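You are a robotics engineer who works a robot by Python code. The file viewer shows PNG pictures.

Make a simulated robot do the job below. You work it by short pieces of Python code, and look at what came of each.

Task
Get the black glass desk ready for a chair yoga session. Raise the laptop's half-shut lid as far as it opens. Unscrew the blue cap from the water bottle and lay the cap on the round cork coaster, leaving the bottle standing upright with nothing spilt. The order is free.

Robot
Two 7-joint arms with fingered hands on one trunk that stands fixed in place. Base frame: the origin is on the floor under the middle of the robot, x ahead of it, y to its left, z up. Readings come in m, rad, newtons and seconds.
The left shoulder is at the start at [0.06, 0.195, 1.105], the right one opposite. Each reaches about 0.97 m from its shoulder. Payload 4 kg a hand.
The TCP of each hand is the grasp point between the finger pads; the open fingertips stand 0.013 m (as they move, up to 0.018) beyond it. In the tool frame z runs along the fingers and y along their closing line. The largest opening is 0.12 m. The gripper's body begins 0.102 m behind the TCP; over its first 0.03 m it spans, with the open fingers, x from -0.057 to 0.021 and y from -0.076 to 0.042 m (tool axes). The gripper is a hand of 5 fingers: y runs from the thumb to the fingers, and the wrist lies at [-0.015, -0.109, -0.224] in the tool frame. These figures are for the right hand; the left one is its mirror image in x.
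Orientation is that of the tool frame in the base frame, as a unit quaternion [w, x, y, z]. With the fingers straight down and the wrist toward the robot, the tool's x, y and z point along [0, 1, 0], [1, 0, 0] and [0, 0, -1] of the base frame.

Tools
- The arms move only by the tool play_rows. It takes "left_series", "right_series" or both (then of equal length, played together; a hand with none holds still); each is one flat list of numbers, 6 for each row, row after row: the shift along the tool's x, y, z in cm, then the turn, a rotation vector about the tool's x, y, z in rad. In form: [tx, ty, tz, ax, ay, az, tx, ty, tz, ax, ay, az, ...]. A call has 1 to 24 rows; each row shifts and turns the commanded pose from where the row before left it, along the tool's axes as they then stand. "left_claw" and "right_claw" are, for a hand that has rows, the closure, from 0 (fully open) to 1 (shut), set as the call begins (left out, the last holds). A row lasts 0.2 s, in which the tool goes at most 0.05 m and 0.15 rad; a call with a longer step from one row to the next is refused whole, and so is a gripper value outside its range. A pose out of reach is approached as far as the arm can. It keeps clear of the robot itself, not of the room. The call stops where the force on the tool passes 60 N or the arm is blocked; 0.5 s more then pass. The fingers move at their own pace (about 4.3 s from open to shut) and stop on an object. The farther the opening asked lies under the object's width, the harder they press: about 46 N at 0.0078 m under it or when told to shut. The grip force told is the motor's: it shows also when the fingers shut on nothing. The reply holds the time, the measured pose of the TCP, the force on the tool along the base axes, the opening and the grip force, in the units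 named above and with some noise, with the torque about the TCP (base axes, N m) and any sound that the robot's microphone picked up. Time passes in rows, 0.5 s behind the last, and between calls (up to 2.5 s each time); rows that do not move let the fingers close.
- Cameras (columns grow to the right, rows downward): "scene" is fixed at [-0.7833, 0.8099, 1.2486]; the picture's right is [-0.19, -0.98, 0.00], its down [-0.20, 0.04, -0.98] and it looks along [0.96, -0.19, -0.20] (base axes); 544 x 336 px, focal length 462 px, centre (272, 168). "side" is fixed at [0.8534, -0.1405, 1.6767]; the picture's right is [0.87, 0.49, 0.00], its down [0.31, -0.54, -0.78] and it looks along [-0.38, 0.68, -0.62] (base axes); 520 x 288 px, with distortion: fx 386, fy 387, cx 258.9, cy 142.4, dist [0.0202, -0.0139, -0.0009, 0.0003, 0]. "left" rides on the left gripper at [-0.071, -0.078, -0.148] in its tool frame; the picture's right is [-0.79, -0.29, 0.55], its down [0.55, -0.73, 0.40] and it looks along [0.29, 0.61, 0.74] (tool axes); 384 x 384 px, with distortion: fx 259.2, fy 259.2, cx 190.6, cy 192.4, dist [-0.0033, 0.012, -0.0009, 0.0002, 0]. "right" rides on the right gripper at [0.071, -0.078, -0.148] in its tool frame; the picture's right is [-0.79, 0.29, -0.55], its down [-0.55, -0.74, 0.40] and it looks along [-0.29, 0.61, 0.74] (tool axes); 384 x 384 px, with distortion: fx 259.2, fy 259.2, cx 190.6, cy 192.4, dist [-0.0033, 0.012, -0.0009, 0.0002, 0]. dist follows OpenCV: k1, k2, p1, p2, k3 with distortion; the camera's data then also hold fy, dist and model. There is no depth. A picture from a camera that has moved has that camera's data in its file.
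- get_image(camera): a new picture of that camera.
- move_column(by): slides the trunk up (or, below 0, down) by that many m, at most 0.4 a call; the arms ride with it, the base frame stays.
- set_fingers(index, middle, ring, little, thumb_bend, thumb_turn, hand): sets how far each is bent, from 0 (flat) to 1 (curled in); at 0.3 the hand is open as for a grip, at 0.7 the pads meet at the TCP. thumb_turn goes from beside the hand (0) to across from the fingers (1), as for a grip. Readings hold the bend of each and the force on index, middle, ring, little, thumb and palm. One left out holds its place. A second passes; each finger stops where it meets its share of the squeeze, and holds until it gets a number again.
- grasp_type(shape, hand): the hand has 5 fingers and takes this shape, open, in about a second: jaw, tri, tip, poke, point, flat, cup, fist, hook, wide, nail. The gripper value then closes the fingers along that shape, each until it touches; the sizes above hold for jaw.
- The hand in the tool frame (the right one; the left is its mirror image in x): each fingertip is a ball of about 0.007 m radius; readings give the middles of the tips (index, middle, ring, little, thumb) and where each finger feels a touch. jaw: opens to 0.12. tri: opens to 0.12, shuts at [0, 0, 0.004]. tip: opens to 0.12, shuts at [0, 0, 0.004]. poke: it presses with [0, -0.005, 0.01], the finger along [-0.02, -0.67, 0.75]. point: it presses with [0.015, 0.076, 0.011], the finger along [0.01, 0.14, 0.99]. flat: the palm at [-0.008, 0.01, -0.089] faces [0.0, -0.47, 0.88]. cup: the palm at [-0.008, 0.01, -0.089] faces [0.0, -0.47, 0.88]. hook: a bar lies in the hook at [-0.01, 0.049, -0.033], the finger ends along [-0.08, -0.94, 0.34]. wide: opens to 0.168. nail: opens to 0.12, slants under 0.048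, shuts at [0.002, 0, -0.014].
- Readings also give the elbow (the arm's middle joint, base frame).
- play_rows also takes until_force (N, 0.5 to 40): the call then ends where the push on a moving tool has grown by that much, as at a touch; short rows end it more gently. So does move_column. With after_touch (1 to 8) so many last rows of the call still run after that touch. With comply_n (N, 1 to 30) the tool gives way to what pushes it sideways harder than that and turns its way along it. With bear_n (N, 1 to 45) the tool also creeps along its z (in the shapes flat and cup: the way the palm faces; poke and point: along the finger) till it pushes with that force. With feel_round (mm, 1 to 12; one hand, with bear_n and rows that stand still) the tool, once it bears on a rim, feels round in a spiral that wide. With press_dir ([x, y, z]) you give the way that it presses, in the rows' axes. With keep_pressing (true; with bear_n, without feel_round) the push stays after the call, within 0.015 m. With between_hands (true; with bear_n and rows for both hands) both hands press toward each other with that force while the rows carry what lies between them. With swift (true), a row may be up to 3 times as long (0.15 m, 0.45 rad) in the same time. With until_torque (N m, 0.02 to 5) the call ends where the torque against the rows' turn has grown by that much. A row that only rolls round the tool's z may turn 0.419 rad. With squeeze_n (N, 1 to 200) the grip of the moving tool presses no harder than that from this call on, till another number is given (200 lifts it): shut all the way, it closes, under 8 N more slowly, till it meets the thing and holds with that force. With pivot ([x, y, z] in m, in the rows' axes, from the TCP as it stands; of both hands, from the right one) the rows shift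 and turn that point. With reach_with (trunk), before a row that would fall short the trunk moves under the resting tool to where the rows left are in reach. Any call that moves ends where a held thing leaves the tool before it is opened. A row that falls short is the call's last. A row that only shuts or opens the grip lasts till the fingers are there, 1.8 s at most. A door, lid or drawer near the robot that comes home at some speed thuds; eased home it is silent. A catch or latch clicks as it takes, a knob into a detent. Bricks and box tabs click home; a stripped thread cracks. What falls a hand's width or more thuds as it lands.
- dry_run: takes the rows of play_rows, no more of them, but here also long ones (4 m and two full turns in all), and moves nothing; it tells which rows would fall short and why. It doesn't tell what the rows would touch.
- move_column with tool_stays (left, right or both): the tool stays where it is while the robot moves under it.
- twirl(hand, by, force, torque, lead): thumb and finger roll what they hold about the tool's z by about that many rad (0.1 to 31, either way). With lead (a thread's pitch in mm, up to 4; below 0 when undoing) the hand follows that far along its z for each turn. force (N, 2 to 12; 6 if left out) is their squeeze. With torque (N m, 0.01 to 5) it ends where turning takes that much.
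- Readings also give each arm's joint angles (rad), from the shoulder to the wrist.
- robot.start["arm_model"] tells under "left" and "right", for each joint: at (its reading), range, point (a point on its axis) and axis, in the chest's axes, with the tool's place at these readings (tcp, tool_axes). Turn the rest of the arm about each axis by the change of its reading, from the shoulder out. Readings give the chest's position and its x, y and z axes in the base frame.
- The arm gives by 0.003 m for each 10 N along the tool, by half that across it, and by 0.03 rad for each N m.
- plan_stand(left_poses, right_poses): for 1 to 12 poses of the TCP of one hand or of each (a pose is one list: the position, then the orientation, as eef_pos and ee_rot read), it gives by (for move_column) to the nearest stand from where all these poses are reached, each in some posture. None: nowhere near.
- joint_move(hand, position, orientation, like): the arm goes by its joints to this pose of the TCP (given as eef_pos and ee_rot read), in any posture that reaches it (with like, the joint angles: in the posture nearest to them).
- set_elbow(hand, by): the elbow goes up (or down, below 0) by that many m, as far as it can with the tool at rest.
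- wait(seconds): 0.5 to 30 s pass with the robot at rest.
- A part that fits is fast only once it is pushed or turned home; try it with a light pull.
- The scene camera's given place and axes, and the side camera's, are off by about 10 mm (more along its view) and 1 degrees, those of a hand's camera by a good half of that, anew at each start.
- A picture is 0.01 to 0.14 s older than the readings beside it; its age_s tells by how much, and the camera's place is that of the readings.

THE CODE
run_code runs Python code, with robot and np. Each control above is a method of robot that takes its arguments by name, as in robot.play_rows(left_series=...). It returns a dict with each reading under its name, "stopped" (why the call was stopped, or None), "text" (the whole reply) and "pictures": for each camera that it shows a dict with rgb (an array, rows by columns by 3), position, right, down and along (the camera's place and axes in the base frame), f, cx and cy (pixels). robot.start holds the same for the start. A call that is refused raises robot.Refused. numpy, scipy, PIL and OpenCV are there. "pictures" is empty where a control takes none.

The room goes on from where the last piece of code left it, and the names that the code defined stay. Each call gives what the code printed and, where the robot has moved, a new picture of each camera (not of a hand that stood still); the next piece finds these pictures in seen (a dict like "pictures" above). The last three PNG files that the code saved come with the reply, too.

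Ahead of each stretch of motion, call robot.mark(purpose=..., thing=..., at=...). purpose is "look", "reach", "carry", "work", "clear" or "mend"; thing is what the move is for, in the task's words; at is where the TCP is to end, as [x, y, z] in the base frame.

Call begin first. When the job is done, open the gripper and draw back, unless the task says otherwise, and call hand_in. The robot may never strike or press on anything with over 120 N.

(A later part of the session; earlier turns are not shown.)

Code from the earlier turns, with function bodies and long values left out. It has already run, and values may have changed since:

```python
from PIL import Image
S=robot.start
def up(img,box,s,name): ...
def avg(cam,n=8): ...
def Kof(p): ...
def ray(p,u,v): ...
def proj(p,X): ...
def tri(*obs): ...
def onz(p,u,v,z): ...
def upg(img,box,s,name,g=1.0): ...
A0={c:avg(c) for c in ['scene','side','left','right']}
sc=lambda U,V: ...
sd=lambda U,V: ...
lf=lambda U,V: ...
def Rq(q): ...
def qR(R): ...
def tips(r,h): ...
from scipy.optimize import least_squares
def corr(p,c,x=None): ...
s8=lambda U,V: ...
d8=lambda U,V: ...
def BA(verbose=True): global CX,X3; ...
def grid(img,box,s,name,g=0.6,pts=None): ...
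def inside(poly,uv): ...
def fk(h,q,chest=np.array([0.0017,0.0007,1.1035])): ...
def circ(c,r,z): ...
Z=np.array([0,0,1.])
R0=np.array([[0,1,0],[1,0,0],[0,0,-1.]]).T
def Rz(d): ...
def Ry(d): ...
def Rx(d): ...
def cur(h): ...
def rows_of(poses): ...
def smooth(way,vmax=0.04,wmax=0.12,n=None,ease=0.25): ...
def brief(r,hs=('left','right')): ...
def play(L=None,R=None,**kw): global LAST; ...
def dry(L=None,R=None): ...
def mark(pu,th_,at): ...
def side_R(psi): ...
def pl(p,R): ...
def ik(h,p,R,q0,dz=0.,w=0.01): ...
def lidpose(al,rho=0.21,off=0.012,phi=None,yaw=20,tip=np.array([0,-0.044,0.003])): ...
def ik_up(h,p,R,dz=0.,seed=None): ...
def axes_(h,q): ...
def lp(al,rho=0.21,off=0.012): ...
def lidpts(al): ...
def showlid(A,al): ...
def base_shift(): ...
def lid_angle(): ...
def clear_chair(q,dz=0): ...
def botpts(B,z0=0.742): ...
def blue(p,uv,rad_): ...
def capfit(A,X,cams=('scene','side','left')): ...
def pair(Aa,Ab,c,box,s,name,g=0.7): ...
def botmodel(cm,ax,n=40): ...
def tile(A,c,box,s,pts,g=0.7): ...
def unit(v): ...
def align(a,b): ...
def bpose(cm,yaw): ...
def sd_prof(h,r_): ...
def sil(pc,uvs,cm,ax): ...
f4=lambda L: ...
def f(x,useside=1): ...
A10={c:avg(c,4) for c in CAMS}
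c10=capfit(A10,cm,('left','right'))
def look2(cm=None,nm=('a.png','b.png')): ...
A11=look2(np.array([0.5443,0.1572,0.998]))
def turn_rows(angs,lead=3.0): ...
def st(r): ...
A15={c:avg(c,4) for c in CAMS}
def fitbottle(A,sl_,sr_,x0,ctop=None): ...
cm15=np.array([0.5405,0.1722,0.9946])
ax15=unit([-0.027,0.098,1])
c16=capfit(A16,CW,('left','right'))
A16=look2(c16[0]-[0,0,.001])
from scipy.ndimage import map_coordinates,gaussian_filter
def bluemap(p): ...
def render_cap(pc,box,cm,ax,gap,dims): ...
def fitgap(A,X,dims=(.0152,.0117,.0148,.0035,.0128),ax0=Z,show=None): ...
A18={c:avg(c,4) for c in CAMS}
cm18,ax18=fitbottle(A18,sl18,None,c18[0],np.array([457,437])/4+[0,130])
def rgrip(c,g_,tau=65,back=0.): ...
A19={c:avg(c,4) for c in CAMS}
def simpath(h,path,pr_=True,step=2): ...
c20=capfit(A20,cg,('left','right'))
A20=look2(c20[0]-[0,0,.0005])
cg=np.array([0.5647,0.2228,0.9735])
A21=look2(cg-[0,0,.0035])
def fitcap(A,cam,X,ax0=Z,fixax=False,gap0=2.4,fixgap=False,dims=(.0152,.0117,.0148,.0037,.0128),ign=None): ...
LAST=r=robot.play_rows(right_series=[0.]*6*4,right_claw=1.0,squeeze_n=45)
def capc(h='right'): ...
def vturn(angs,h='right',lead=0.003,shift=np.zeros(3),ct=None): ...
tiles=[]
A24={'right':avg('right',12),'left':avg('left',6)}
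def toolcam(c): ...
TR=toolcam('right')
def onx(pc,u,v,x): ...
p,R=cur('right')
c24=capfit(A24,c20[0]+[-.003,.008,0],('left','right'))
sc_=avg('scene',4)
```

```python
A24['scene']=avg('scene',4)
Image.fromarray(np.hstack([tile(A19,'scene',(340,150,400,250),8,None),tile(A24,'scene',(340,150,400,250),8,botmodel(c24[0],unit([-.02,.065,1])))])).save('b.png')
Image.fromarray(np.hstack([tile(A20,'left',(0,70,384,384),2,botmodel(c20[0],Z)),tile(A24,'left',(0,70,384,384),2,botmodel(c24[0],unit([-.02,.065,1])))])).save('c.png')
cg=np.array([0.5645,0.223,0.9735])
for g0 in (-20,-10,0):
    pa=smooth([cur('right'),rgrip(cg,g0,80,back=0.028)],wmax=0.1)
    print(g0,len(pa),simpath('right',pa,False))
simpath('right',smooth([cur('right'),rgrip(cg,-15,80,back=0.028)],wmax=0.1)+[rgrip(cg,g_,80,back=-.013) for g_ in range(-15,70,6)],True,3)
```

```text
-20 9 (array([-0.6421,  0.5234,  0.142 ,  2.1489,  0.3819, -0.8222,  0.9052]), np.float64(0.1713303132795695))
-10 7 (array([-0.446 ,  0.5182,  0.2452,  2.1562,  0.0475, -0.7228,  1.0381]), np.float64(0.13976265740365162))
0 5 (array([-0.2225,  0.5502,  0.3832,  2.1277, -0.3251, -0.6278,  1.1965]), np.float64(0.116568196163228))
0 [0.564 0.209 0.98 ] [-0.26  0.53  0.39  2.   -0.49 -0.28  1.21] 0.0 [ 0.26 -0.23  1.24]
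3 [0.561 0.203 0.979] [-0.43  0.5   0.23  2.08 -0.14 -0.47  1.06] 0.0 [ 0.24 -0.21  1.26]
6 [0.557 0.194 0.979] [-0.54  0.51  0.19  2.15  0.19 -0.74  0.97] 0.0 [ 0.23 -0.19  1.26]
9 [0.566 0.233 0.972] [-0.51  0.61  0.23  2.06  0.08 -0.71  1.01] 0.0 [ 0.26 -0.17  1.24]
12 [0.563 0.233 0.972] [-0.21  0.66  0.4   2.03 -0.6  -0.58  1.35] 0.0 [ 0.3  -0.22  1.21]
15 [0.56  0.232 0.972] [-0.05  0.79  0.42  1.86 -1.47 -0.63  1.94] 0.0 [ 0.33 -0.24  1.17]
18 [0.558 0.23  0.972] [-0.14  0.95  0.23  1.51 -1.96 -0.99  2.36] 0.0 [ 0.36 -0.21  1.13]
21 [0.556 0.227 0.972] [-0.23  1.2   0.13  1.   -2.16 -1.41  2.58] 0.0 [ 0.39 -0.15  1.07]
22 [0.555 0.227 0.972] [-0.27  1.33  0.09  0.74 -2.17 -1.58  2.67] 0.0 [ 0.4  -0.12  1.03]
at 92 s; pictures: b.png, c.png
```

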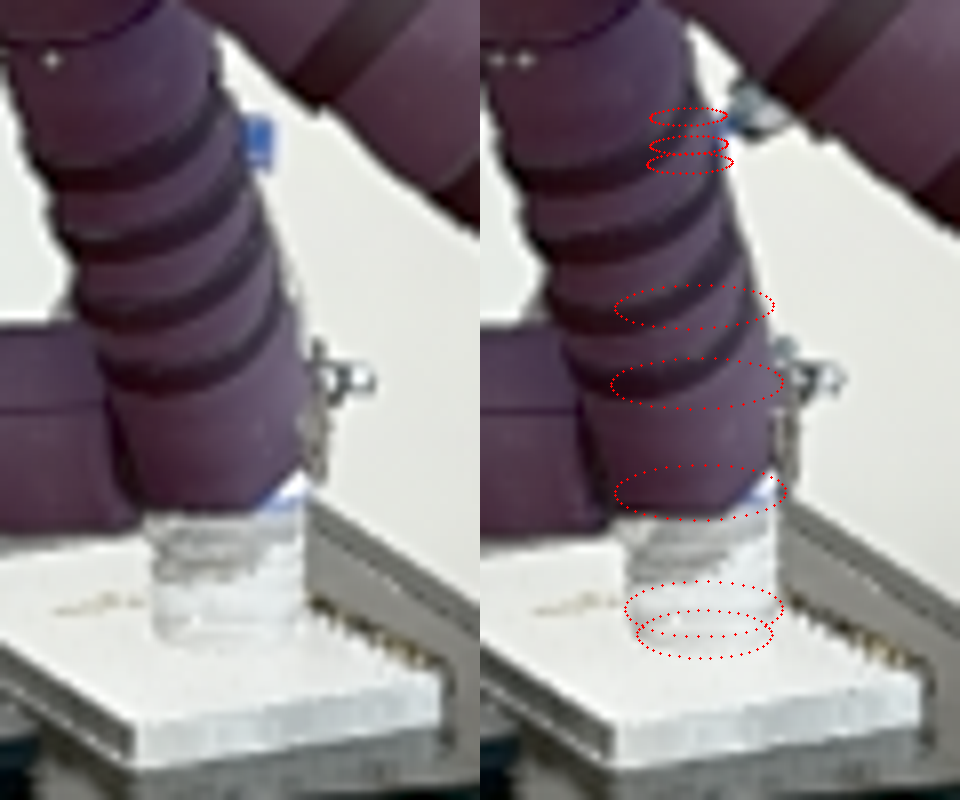

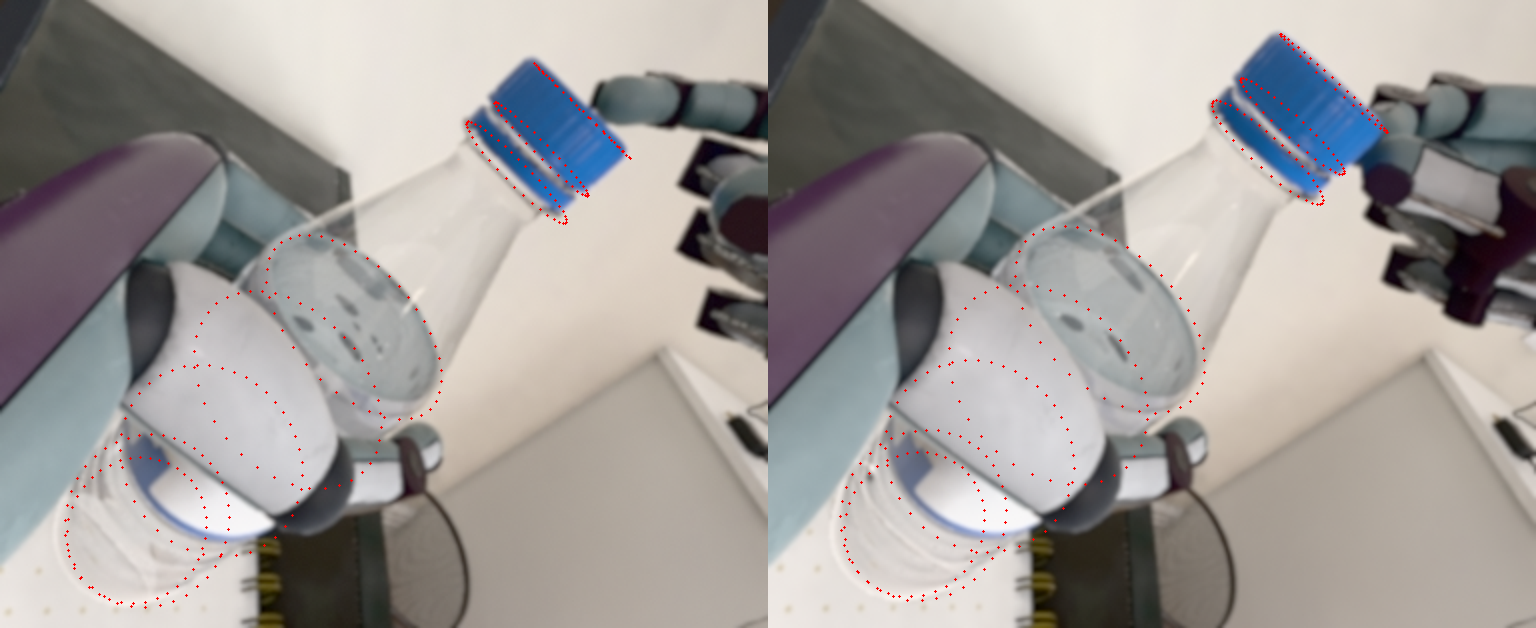

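```python
p,R=cur('left');ax24=unit([-0.015,0.057,1]);base=c24[0]-0.2093*ax24;Q=align(ax24,Z)
pn=base+Q@(p-base)-Z*0.0045;print(base,pn-p)
plf=[(p,R)]*2+smooth([(p,R),(pn,Q@R)],n=7)
cg=np.r_[base[:2],0.9735]
pr=smooth([cur('right'),rgrip(cg,-15,80,back=0.026)],n=9)
mark('mend','blue cap',cg)
r=play(L=plf,R=pr,right_claw=0.55);brief(r)
LAST=r=robot.set_fingers(middle=0.9,hand='right');brief(r,['right'])
A25=look2(None);c25=capfit(A25,cg,('left','right'));p,R=cur('right');print(c25,R.T@(c25[0]-p))
Image.fromarray(tile(A25,'right',(130,130,330,330),5,None,.6)).save('b.png')
```

```text
[0.5633 0.2251 0.7642] [ 0.0016 -0.0062 -0.007 ]
t 94.6 stopped None
  left {'eef_pos': [0.5842, 0.1833, 0.8703], 'ee_rot': [0.49, 0.481, 0.638, -0.349], 'wrist_force': [0.1, 0.7, 7.1], 'torque': [0.13, 0.14, 0.0], 'grip_width': 0.0112, 'finger_force': 30.1, 'bend': [0.72, 0.74, 0.71, 0.62, 0.6, 1.0], 'finger forces': [28.0, 0.3, 1.8, 4.0, 32.9, 0.1], 'fingertips': [[-0.0064, -0.0016, 0.001], [0.0107, -0.0062, -0.0001], [0.0274, 0.0038, -0.0025], [0.0423, 0.024, -0.0169], [-0.0004, -0.0255, 0.0029]], 'touch': [[-0.0122, 0.0258, -0.0457], None, [0.0277, 0.0053, -0.0102], [0.0416, 0.0199, -0.0176], [-0.001, -0.0324, -0.0391]], 'joint angles': [1.004, 0.466, 0.721, 2.358, -1.038, -0.689, 1.272], 'elbow': [0.1824, 0.4301, 1.1891]}
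  right {'eef_pos': [0.5552, 0.1987, 0.9782], 'ee_rot': [-0.391, 0.607, 0.467, 0.51], 'wrist_force': [-0.2, 0.6, 0.5], 'torque': [0.01, -0.01, -0.02], 'grip_width': 0.0566, 'finger_force': 0.1, 'bend': [0.51, 0.93, 0.95, 0.96, 0.51, 1.0], 'finger forces': [0.1, 0.0, 0.0, 0.1, 0.0, 0.0], 'fingertips': [[0.0002, 0.0347, 0.0047], [-0.0082, -0.007, -0.0566], [-0.0241, -0.0097, -0.0658], [-0.0369, -0.0104, -0.0731], [-0.0006, -0.0359, 0.0027]], 'joint angles': [-0.567, 0.524, 0.18, 2.155, 0.227, -0.778, 0.969], 'elbow': [0.232, -0.1827, 1.2606]}
   {"left joints allow a turn about the tool's z of": [5.585, -0.698], "right joints allow a turn about the tool's z of": [0.698, -5.061], 'chest position': [0.0017, 0.0017, 0.9529]} | clock: 94.6 | chest axes: [[1.0, 0.0, -0.0011], [0.0, 1.0, -0.001], [0.0011, 0.001, 1.0]]
t 95.5 stopped None
  right {'eef_pos': [0.5553, 0.1988, 0.9786], 'ee_rot': [-0.391, 0.607, 0.467, 0.51], 'wrist_force': [0.0, -0.2, 0.2], 'mean force': [0.11, -0.22, -0.02], 'torque': [0.0, -0.02, 0.03], 'grip_width': 0.0549, 'finger_force': 0.1, 'bend': [0.51, 0.9, 0.95, 0.96, 0.51, 1.0], 'finger forces': [0.0, 0.0, 0.1, 0.0, 0.0, 0.0], 'fingertips': [[0.0002, 0.0347, 0.0047], [-0.0091, -0.0182, -0.0464], [-0.0241, -0.0097, -0.0658], [-0.0369, -0.0104, -0.0731], [-0.0006, -0.0359, 0.0027]], 'joint angles': [-0.567, 0.524, 0.18, 2.155, 0.229, -0.778, 0.969], 'elbow': [0.232, -0.1827, 1.2606]}
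   {'chest position': [0.0017, 0.0017, 0.9529]} | clock: 95.5 | chest axes: [[1.0, 0.0, -0.0012], [0.0, 1.0, -0.001], [0.0012, 0.001, 1.0]]
(array([0.566 , 0.2213, 0.9714]), [0.0016, 0.0016]) [-0.0028  0.0046  0.0253]
at 96 s; pictures: scene, right, left, side, a.png, b.png
```

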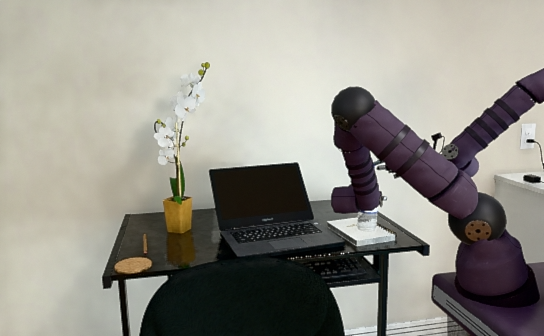

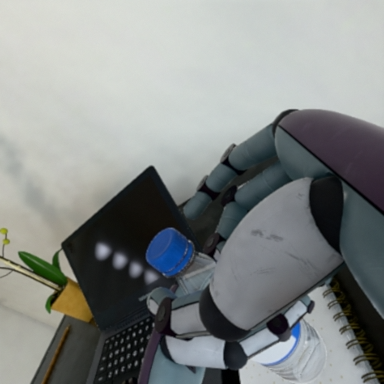

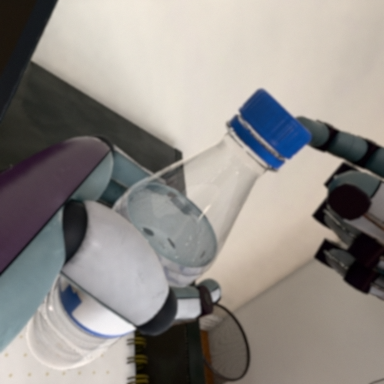

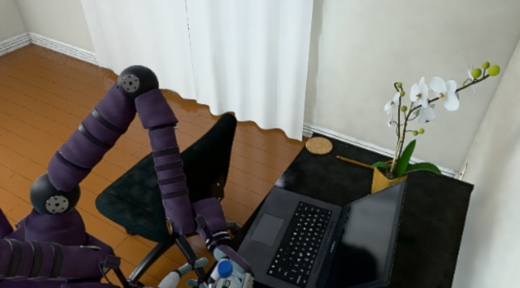

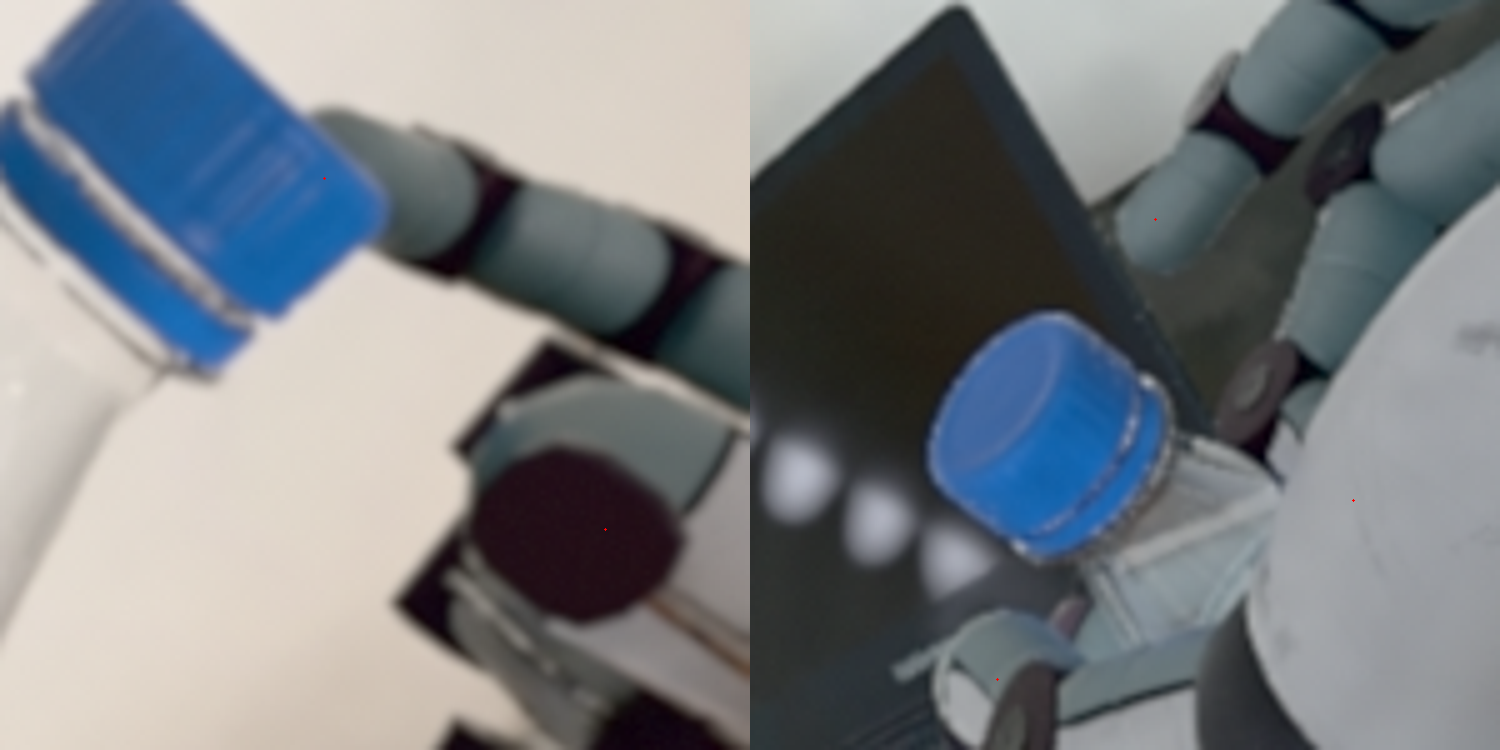

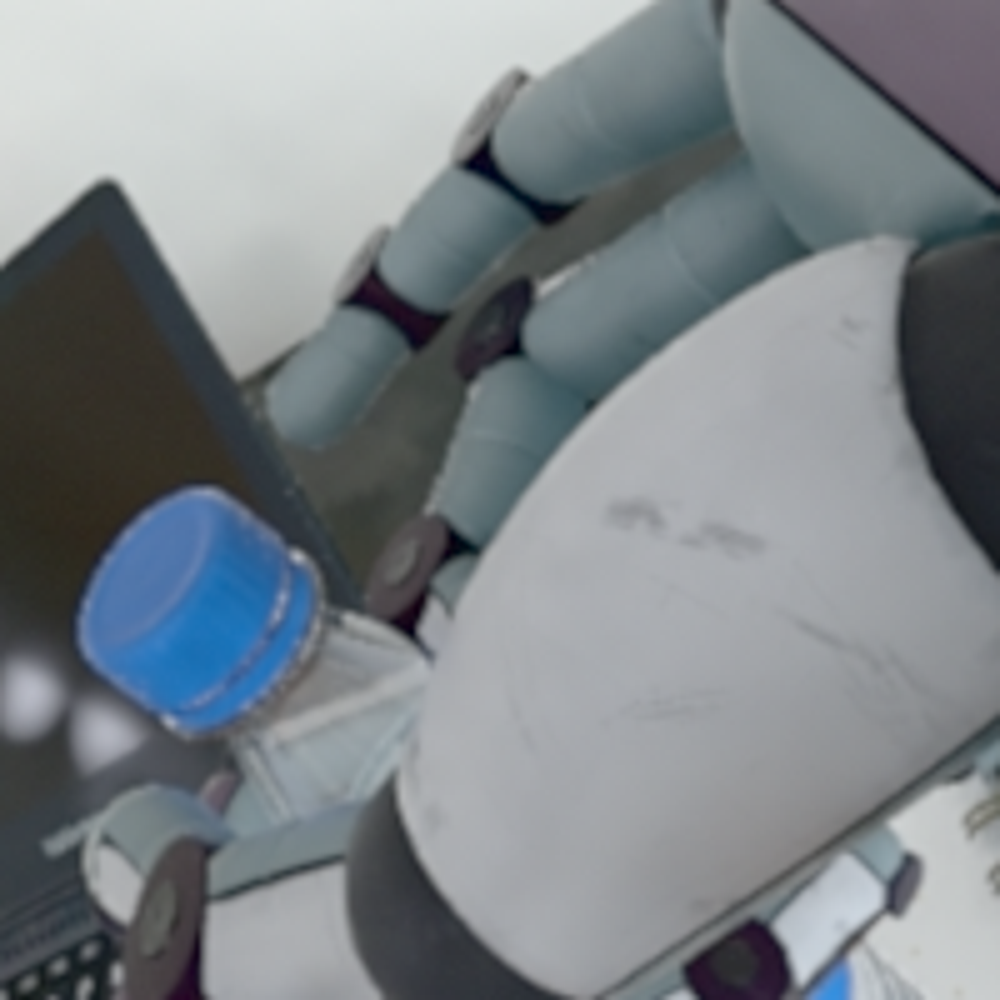

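```python
print(onx(TR,130+400/5,130+565/5,0.0),onx(TR,130+490/5,130+325/5,0.0))
cg=np.array([0.5655,0.222,0.9742])
Rr=Rz(-15)@Rx(77)@R0;hdir=unit(Rr[:,2]*[1,1,0])
p_in=lambda d:(cg+hdir*d-Rr@np.array([0,0.002,0.0035]),Rr)
r=play(R=smooth([cur('right'),p_in(0.003)],n=5))
p,R=cur('right')
r=play(R=[(p+hdir*0.0015*i,R) for i in range(11)],until_force=1.5);brief(r)
A26=look2(None);p,R=cur('right');print(R.T@(cg-p),tips(LAST,'right'))
```

```text
[ 0.     -0.0051 -0.0334] [ 0.      0.0286 -0.0381]
t 99.5 stopped stopped in row 10 (right hand): the force on the tool changed by as much as was asked; the commanded pose now lies on the row's line, as far along as the tool got
  left {'eef_pos': [0.5852, 0.1849, 0.87], 'ee_rot': [0.49, 0.48, 0.638, -0.35], 'wrist_force': [1.8, 0.5, -0.6], 'torque': [-0.18, -0.01, -0.1], 'grip_width': 0.0109, 'finger_force': 29.5, 'bend': [0.73, 0.74, 0.71, 0.62, 0.6, 1.0], 'finger forces': [28.7, 0.6, 0.3, 4.6, 31.4, 0.0], 'fingertips': [[-0.0051, -0.0024, 0.001], [0.0109, -0.0069, -0.0002], [0.0278, 0.0049, -0.0018], [0.0423, 0.024, -0.0169], [-0.0004, -0.0259, 0.0027]], 'touch': [[-0.01, 0.0261, -0.0453], [0.0153, 0.0184, -0.0233], None, [0.0417, 0.0213, -0.019], [0.0013, -0.0337, -0.0386]], 'joint angles': [1.007, 0.461, 0.723, 2.358, -1.044, -0.689, 1.279], 'elbow': [0.1783, 0.4303, 1.1873]}
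  right {'eef_pos': [0.5663, 0.2335, 0.9737], 'ee_rot': [-0.378, 0.62, 0.477, 0.494], 'wrist_force': [-1.3, -1.0, 0.5], 'torque': [0.02, 0.02, 0.05], 'grip_width': 0.0549, 'finger_force': 0.9, 'bend': [0.51, 0.9, 0.95, 0.96, 0.51, 1.0], 'finger forces': [0.0, 1.4, 0.0, 0.0, 0.0, 0.1], 'fingertips': [[0.0002, 0.0347, 0.0047], [-0.0101, -0.0183, -0.0459], [-0.0241, -0.0097, -0.0658], [-0.0369, -0.0104, -0.0731], [-0.0006, -0.0359, 0.0027]], 'touch': [None, [-0.0078, 0.0017, -0.0226], None, None, None], 'joint angles': [-0.635, 0.586, 0.154, 2.032, 0.335, -0.7, 0.866], 'elbow': [0.2384, -0.1588, 1.2533]}
   {"right joints allow a turn about the tool's z of": [0.524, -5.236], 'chest position': [0.0022, 0.0019, 0.9527], 'stopped in row 10 (right hand)': "the force on the tool changed by as much as was asked; the commanded pose now lies on the row's line, as far along as the tool got"} | clock: 99.5 | stopped in row 10 (right hand): the force on the tool changed by as much as was asked; the commanded pose now lies on the row's line, as far along as the tool got
[-0.0021  0.0022 -0.0111] [[0.601  0.229  0.9729]
 [0.5365 0.1928 0.9742]
 [0.539  0.1688 0.965 ]
 [0.5358 0.1593 0.9542]
 [0.5323 0.2452 0.9724]]
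at 99 s; pictures: scene, right, side, a.png
```

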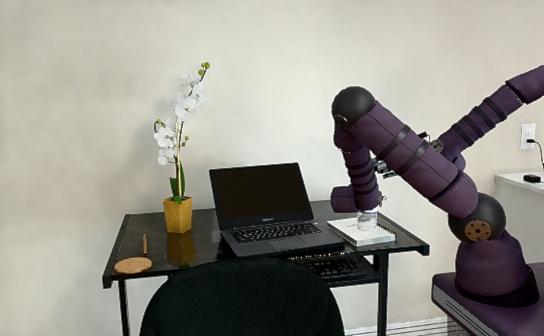

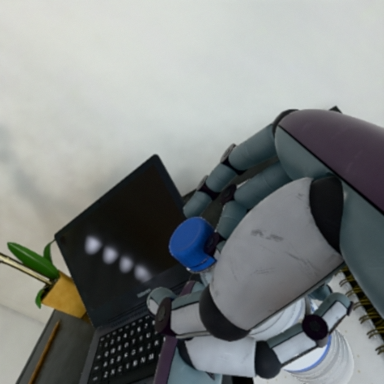

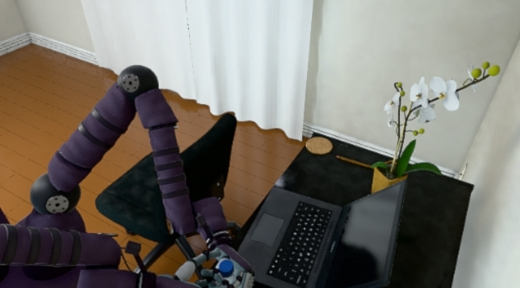

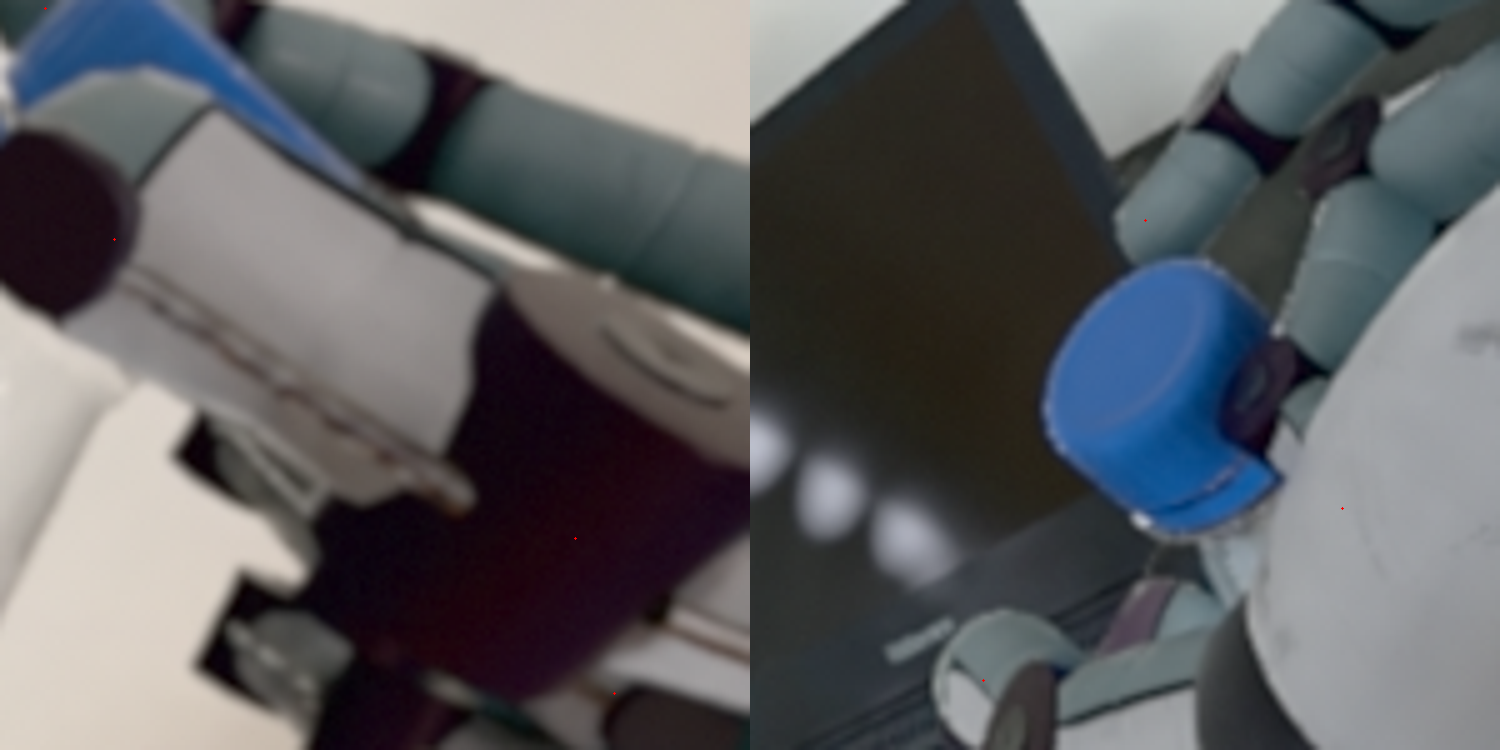

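```python
p,R=cur('right');pl0,Rl=cur('left')
r=play(L=[(pl0,Rl),(pl0-Z*.0012,Rl),(pl0-Z*.0024,Rl)],R=[(p,R),(p+Z*.0008,R),(p+Z*.0016,R)])
LAST=r=robot.set_fingers(index=0.7,thumb_bend=0.7,hand='right');brief(r)
def look3():
    A={c:avg(c,3) for c in ('left','right')}
    Image.fromarray(np.hstack([tile(A,'left',(195,55,345,205),5,None,.7),tile(A,'right',(120,165,270,315),5,None,.6)])).save('a.png');return A
A27=look3()
```

```text
t 101.8 stopped None
  left {'eef_pos': [0.5852, 0.1839, 0.8702], 'ee_rot': [0.489, 0.482, 0.639, -0.347], 'wrist_force': [0.7, 0.9, 5.7], 'mean force': [0.72, 0.25, 6.95], 'torque': [0.01, 0.02, -0.01], 'grip_width': 0.0102, 'finger_force': 29.8, 'bend': [0.72, 0.74, 0.71, 0.62, 0.6, 1.0], 'finger forces': [26.9, 3.7, 0.0, 5.1, 33.8, 0.2], 'fingertips': [[-0.006, -0.0007, 0.0024], [0.0109, -0.0069, -0.0002], [0.027, 0.0039, -0.0025], [0.0432, 0.0216, -0.0167], [-0.0004, -0.0259, 0.0027]], 'touch': [[-0.0111, 0.0262, -0.0453], [0.0176, 0.0176, -0.0195], None, [0.0433, 0.019, -0.0182], [-0.0001, -0.033, -0.0394]], 'joint angles': [1.004, 0.463, 0.721, 2.358, -1.038, -0.689, 1.267], 'elbow': [0.1766, 0.4309, 1.1857]}
  right {'eef_pos': [0.5666, 0.2341, 0.9753], 'ee_rot': [-0.378, 0.62, 0.477, 0.494], 'wrist_force': [-0.4, -1.2, -1.2], 'mean force': [0.23, -0.47, 0.18], 'torque': [-0.03, 0.05, 0.0], 'grip_width': 0.011, 'finger_force': 22.6, 'bend': [0.64, 0.9, 0.95, 0.96, 0.68, 1.0], 'finger forces': [14.3, 14.2, 0.1, 0.0, 16.6, 0.0], 'fingertips': [[0.0067, 0.0142, 0.0072], [-0.0097, -0.019, -0.047], [-0.0241, -0.0097, -0.0658], [-0.0369, -0.0104, -0.0731], [0.0017, -0.0107, 0.0035]], 'touch': [[0.0056, 0.0145, 0.0009], [-0.0079, 0.0015, -0.0238], None, None, [0.0024, -0.0101, -0.0029]], 'joint angles': [-0.635, 0.585, 0.154, 2.03, 0.337, -0.695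, 0.864], 'elbow': [0.2355, -0.1569, 1.2594]}
   {'chest position': [0.0019, 0.0017, 0.9529]} | clock: 101.8 | chest axes: [[1.0, 0.0, -0.0013], [0.0, 1.0, -0.0011], [0.0013, 0.0011, 1.0]]
at 102 s; pictures: scene, right, side, a.png
```

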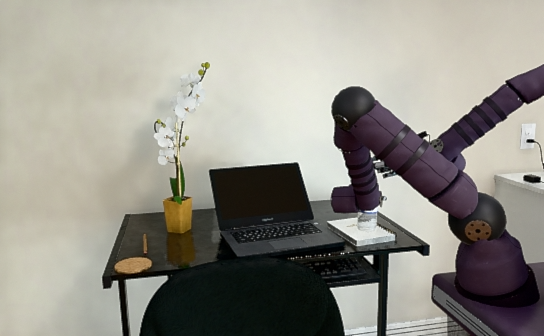

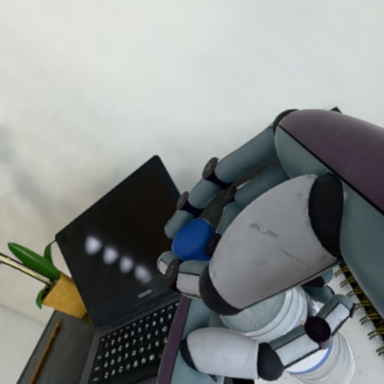

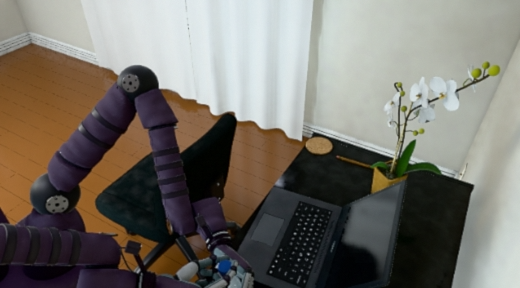

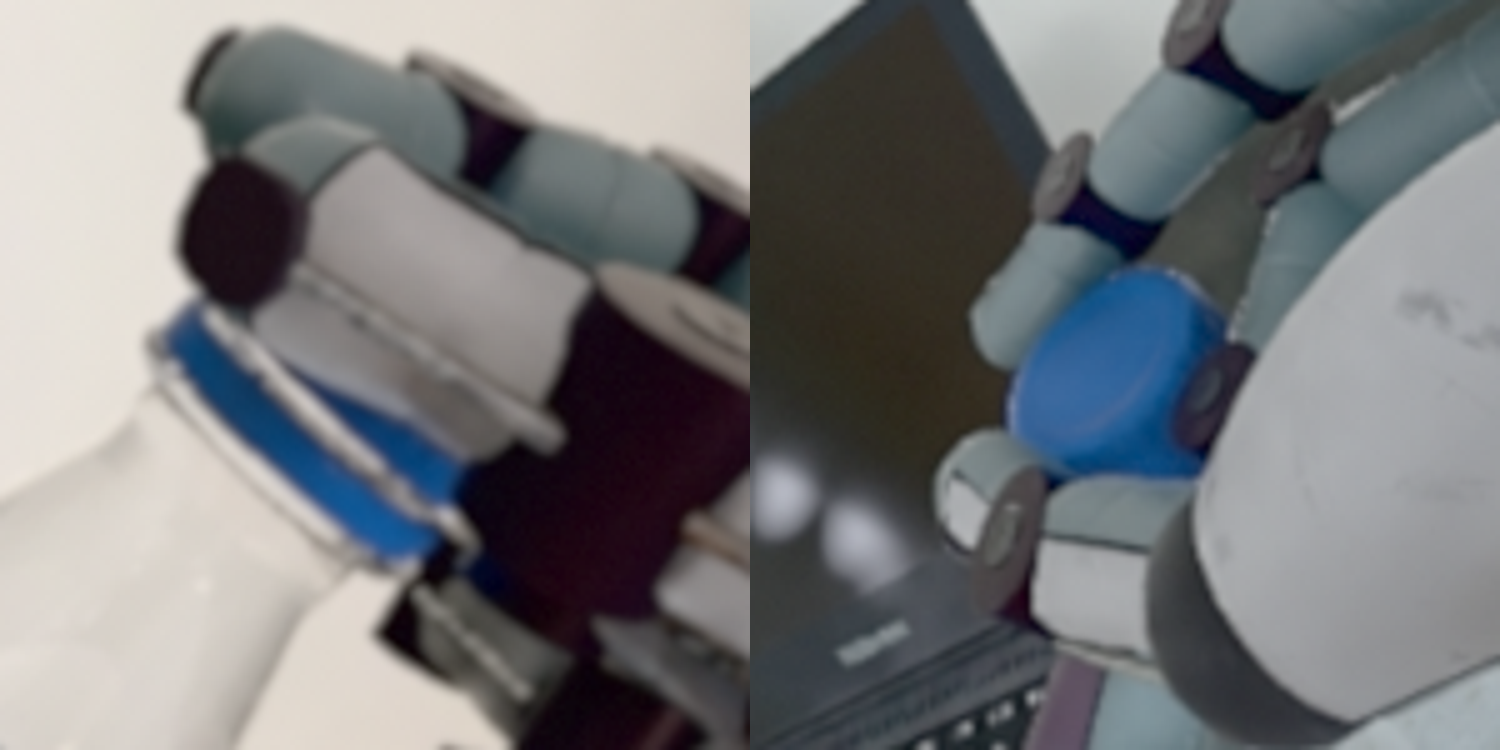

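```python
p,R=cur('right');CTR=np.array([0.0,0.002,-0.0095]);cxy=(p+R@np.array([-0.002,0.002,-0.009]))[:2];print(cxy)
LAST=r=robot.set_fingers(index=0.59,thumb_bend=0.62,hand='right')
Rr=Rz(-15)@Rx(67)@R0;cg=np.r_[cxy,0.9742]
r=play(R=smooth([cur('right'),(cg-Rr@CTR,Rr)],n=5),squeeze_n=140)
LAST=r=robot.set_fingers(index=0.74,thumb_bend=0.76,hand='right');brief(r)
def touchw(h='right'):
    p,R=cur(h);return [None if t is None else (p+R@np.array(t)).round(4).tolist() for t in (LAST.get(h+'_touch') or [])]
print(touchw());A28=look3()
```

```text
[0.5662 0.2247]
t 106.7 stopped None
  left {'eef_pos': [0.585, 0.1828, 0.869], 'ee_rot': [0.488, 0.487, 0.637, -0.347], 'wrist_force': [2.8, -0.6, 7.9], 'mean force': [1.9, -0.89, 6.0], 'torque': [0.14, -0.01, -0.25], 'grip_width': 0.0104, 'finger_force': 30.1, 'bend': [0.72, 0.74, 0.72, 0.62, 0.6, 1.0], 'finger forces': [27.6, 0.9, 1.2, 4.2, 30.9, 0.1], 'fingertips': [[-0.0042, 0.0007, 0.0016], [0.0095, -0.0079, -0.0023], [0.0256, 0.0017, -0.0029], [0.0417, 0.0238, -0.0166], [0.0001, -0.0259, 0.0025]], 'touch': [[-0.01, 0.0257, -0.0454], [0.014, 0.0195, -0.0242], [0.0284, 0.0056, -0.01], [0.0416, 0.0183, -0.0179], [0.0007, -0.0331, -0.0397]], 'joint angles': [1.004, 0.464, 0.721, 2.354, -1.051, -0.686, 1.272], 'elbow': [0.1822, 0.4341, 1.1873]}
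  right {'eef_pos': [0.5656, 0.2346, 0.9709], 'ee_rot': [-0.339, 0.662, 0.508, 0.435], 'wrist_force': [-1.9, 0.4, 0.4], 'mean force': [-1.0, 0.27, 0.04], 'torque': [-0.01, 0.02, 0.18], 'grip_width': 0.0094, 'finger_force': 37.8, 'bend': [0.64, 0.9, 0.95, 0.96, 0.69, 1.0], 'finger forces': [23.9, 26.0, 0.0, 0.1, 24.4, 0.0], 'fingertips': [[0.0075, 0.0158, 0.006], [-0.0111, -0.0197, -0.0472], [-0.0241, -0.0097, -0.0658], [-0.0369, -0.0104, -0.0731], [0.0042, -0.0082, 0.0025]], 'touch': [[0.0069, 0.0152, 0.0004], [-0.007, 0.0042, -0.0252], None, None, [0.0026, -0.0064, -0.0036]], 'joint angles': [-0.78, 0.548, 0.0, 1.937, 0.59, -0.456, 0.602], 'elbow': [0.2138, -0.147, 1.2691]}
   {'chest position': [0.0021, 0.0018, 0.9529]} | clock: 106.7 | chest axes: [[1.0, 0.0, -0.0015], [0.0, 1.0, -0.0011], [0.0015, 0.0011, 1.0]]
[[0.5811, 0.2337, 0.977], [0.5631, 0.2085, 0.9743], None, None, [0.5589, 0.234, 0.9747]]
at 107 s; pictures: scene, right, side, a.png
```

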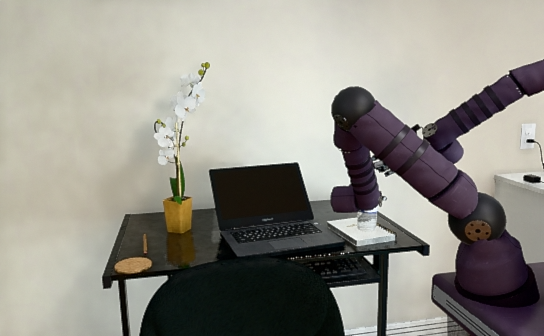

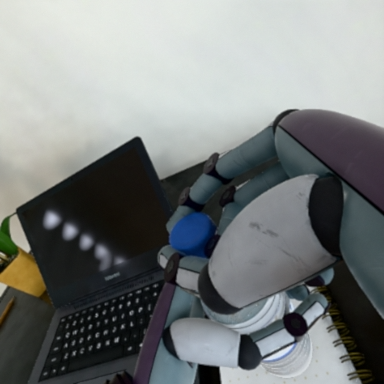

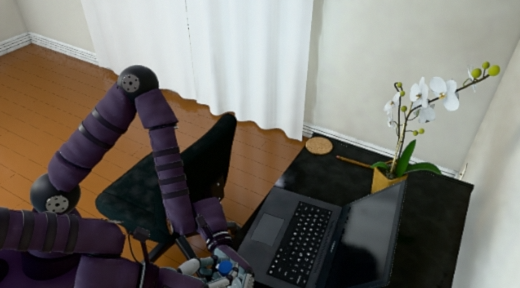

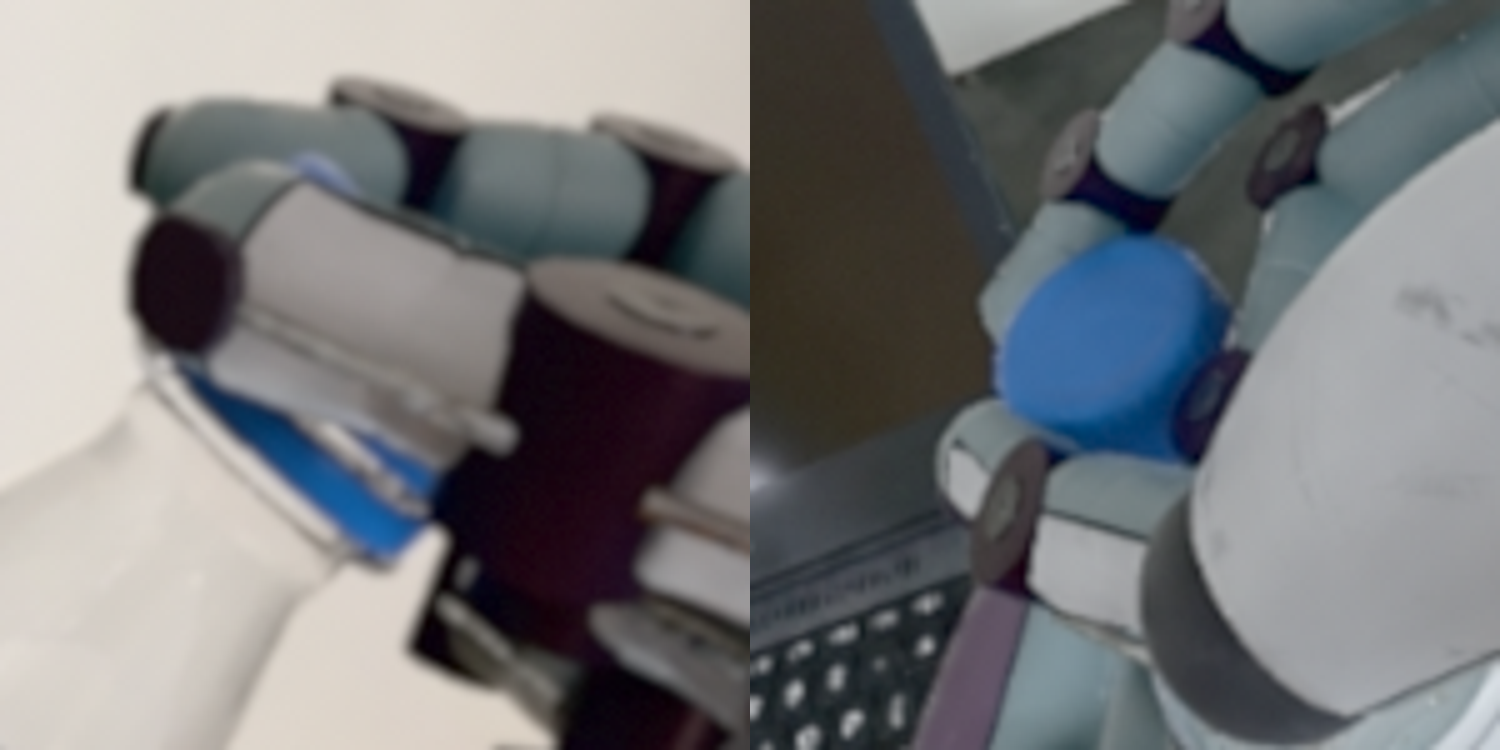

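```python
p,R=cur('right');CTR=R.T@(np.array([0.5685,0.2232,0.9745])-p);print(CTR)
mark('work','blue cap',cg)
for i in range(5):
    r=play(R=vturn([0.05,0.05],ct=CTR,lead=0.));st(r);tw=touchw();print('   ',tw,r['right_finger_force'],r['left_finger forces'],r['left_wrist_force'])
    t=np.array(r['right_fingertips'])
    if r['stopped'] or abs(r['right_torque'][2])>1.0 or t[4][0]>0.0075 or any(tw[k] is None or tw[k][2]>0.9797 for k in (0,1,4)) or np.linalg.norm(r['right_wrist_force'][:2])>6: break
A29=look3()
```

```text
[-0.0007  0.0057 -0.0109]
t 107.6 None Tq [0.08, 0.02, 0.01] [0.26, 0.06, -0.06] F [-1.8, 1.5, -1.4] ff [21.8, 23.8, 0.0, 0.0, 24.5, 0.0] 
   tips [[0.0067, 0.0162, 0.0066], [-0.0104, -0.0199, -0.0468], [0.005, -0.0084, 0.0021]] z [0.5656, 0.233, 0.9702] []
    [[0.584, 0.2318, 0.9771], [0.5644, 0.2068, 0.9739], None, None, [0.5582, 0.2312, 0.9742]] 35.1 [28.0, 0.7, 1.0, 3.7, 31.3, 0.0] [2.0, -1.8, 7.3]
t 108.6 None Tq [0.07, 0.03, -0.16] [0.13, 0.17, 0.14] F [-1.0, 1.4, -1.3] ff [20.4, 23.7, 0.1, 0.0, 24.6, 0.1] 
   tips [[0.0069, 0.0162, 0.0051], [-0.0114, -0.0224, -0.047], [0.005, -0.0069, 0.0026]] z [0.5644, 0.2317, 0.9699] []
    [[0.5826, 0.2305, 0.9771], [0.5715, 0.2048, 0.9739], None, None, [0.5578, 0.2308, 0.9762]] 34.4 [22.9, 1.1, 1.3, 5.4, 29.7, 0.0] [2.3, -0.5, 4.9]
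t 109.7 None Tq [0.13, 0.06, -0.22] [0.04, 0.24, 0.1] F [-2.6, 0.5, -2.3] ff [19.4, 26.0, 0.0, 0.0, 24.5, 0.0] 
   tips [[0.0069, 0.0162, 0.0051], [-0.0114, -0.0227, -0.0479], [0.0055, -0.0054, 0.0026]] z [0.5629, 0.2304, 0.9705] []
    [[0.5805, 0.2314, 0.9776], [0.5726, 0.2038, 0.9743], None, None, [0.5578, 0.2285, 0.9753]] 34.4 [26.9, 1.1, 0.9, 4.5, 30.1, 0.0] [2.9, 0.4, 6.4]
t 110.7 None Tq [0.04, 0.04, -0.42] [0.13, 0.46, 0.11] F [-5.0, 1.0, -0.1] ff [18.5, 19.8, 0.1, 0.1, 21.7, 0.1] 
   tips [[0.0069, 0.0162, 0.0051], [-0.0079, -0.0172, -0.0545], [0.0061, -0.0031, 0.0025]] z [0.5619, 0.2318, 0.9693] []
    [[0.5802, 0.234, 0.9767], [0.5745, 0.2048, 0.9749], None, None, [0.5601, 0.2291, 0.976]] 30.4 [33.2, 0.1, 0.0, 2.8, 31.1, 0.1] [6.5, -1.3, 7.6]
t 111.7 None Tq [0.01, 0.11, -0.54] [0.12, 0.43, 0.24] F [-5.0, -0.2, -0.6] ff [22.1, 28.9, 0.0, 0.0, 22.9, 0.0] 
   tips [[0.0064, 0.0177, 0.0046], [-0.0091, -0.017, -0.0522], [0.0054, -0.0017, 0.0012]] z [0.5614, 0.2296, 0.9699] []
    [[0.5819, 0.2339, 0.9771], [0.5762, 0.2046, 0.974], None, None, [0.5606, 0.2278, 0.976]] 36.2 [32.0, 0.1, 0.1, 3.4, 29.9, 0.0] [7.2, -2.5, 7.8]
at 112 s; pictures: scene, right, side, a.png
```

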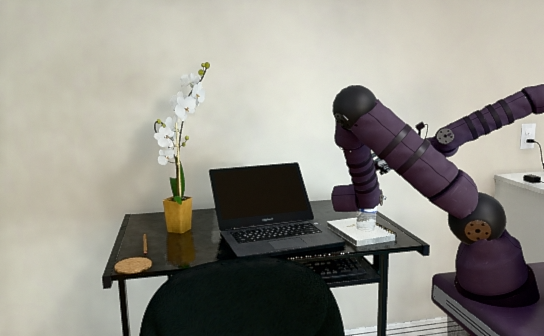

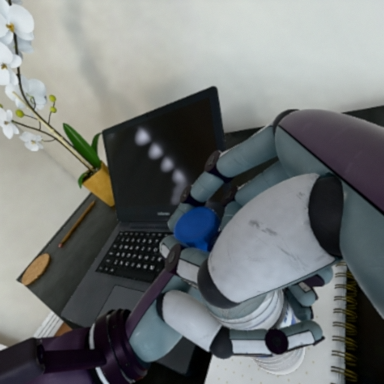

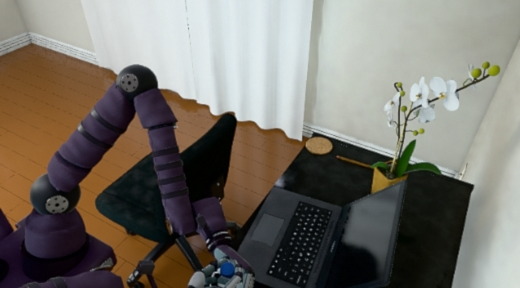

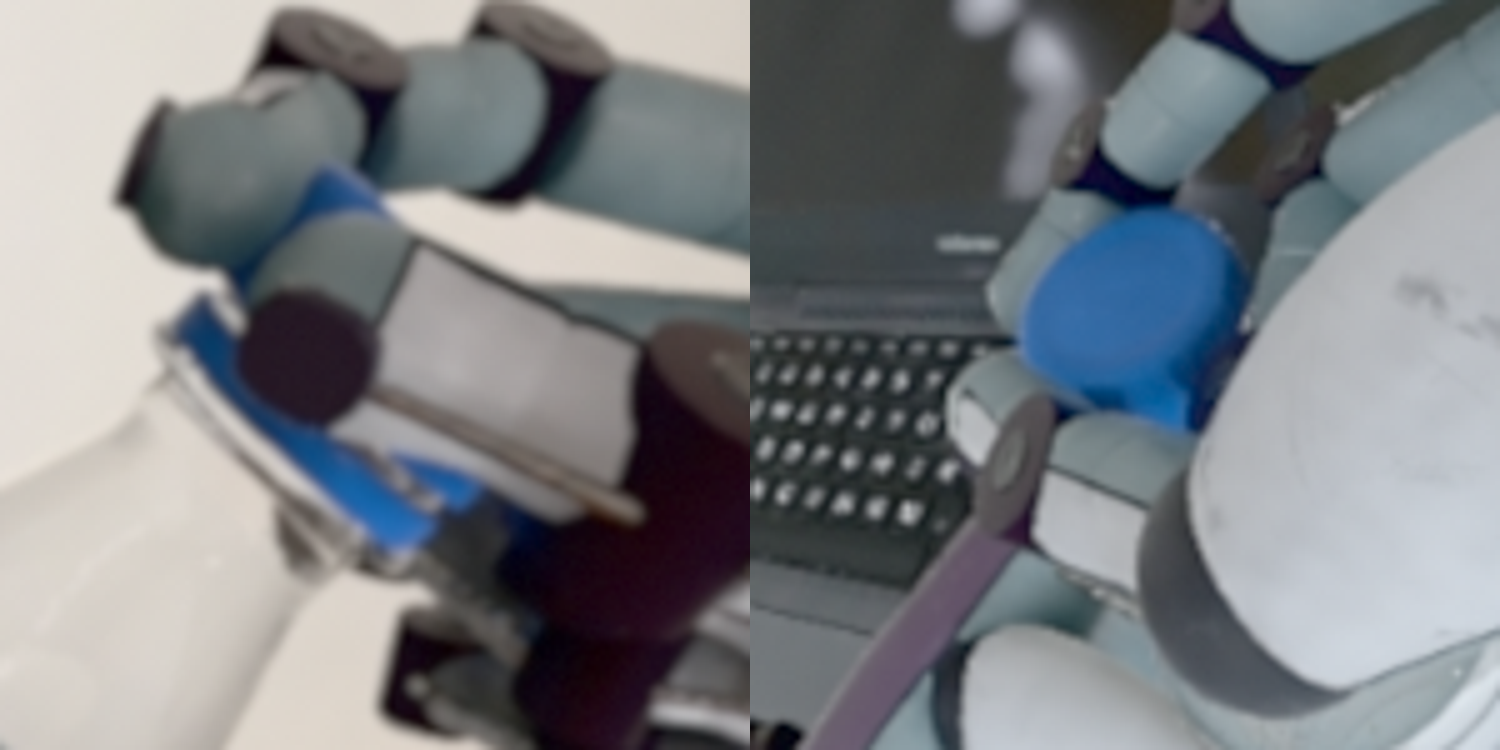

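```python
def circ3(tw):
    P_=np.array([tw[k][:2] for k in (0,1,4)]);return least_squares(lambda c:np.linalg.norm(P_-c,axis=1)-.0148,P_.mean(0)).x
def steps(n,ang=(0.05,0.05),lead=0.):
    for i in range(n):
        p,R=cur('right');c=circ3(touchw());ct=R.T@(np.r_[c,0.9745]-p)
        F=np.array(LAST['right_wrist_force']);sh=np.clip(F*0.0002,-.001,.001)*[1,1,0]
        r=play(R=vturn(ang,ct=ct,lead=lead,shift=sh));st(r);tw=touchw();print('   ',tw,r['right_finger_force'],r['right_bend'],r['left_finger forces'],r['left_wrist_force'])
        t=np.array(r['right_fingertips'])
        if r['stopped'] or abs(r['right_torque'][2])>1.1 or t[4][0]>0.0085 or any(tw[k] is None or tw[k][2]>ZTOP for k in (0,1,4)) or np.linalg.norm(r['right_wrist_force'][:2])>9: return False
    return True
ZTOP=0.9797
steps(3);A30=look3()
```

```text
t 112.7 None Tq [0.03, 0.1, -0.3] [0.27, 0.34, 0.23] F [-3.0, 0.2, -3.1] ff [19.1, 30.8, 0.0, 0.1, 28.0, 0.0] 
   tips [[0.0066, 0.0171, 0.0051], [-0.0097, -0.0174, -0.0522], [0.0073, -0.0013, 0.0019]] z [0.561, 0.2281, 0.9707] []
    [[0.5824, 0.2344, 0.9784], [0.5773, 0.2045, 0.9754], None, None, [0.5604, 0.2241, 0.9788]] 38.8 [0.63, 0.92, 0.95, 0.96, 0.72, 0.99] [29.4, 0.0, 0.1, 3.0, 30.4, 0.0] [3.0, -1.6, 7.9]
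t 113.6 None Tq [-0.03, 0.0, -0.48] [0.19, 0.39, 0.36] F [-2.8, -0.1, -0.8] ff [23.9, 40.5, 0.1, 0.0, 26.0, 0.0] 
   tips [[0.0087, 0.0173, 0.0047], [-0.0087, -0.0215, -0.0485], [0.0079, -0.0016, 0.0009]] z [0.5597, 0.2267, 0.97] []
    [[0.5799, 0.2359, 0.9805], [0.5831, 0.2063, 0.9738], None, None, [0.5588, 0.2235, 0.9775]] 45.0 [0.63, 0.91, 0.95, 0.96, 0.72, 0.99] [31.2, 0.0, 0.1, 2.7, 31.9, 0.0] [3.8, -0.4, 8.2]
at 114 s; pictures: scene, right, side, a.png
```

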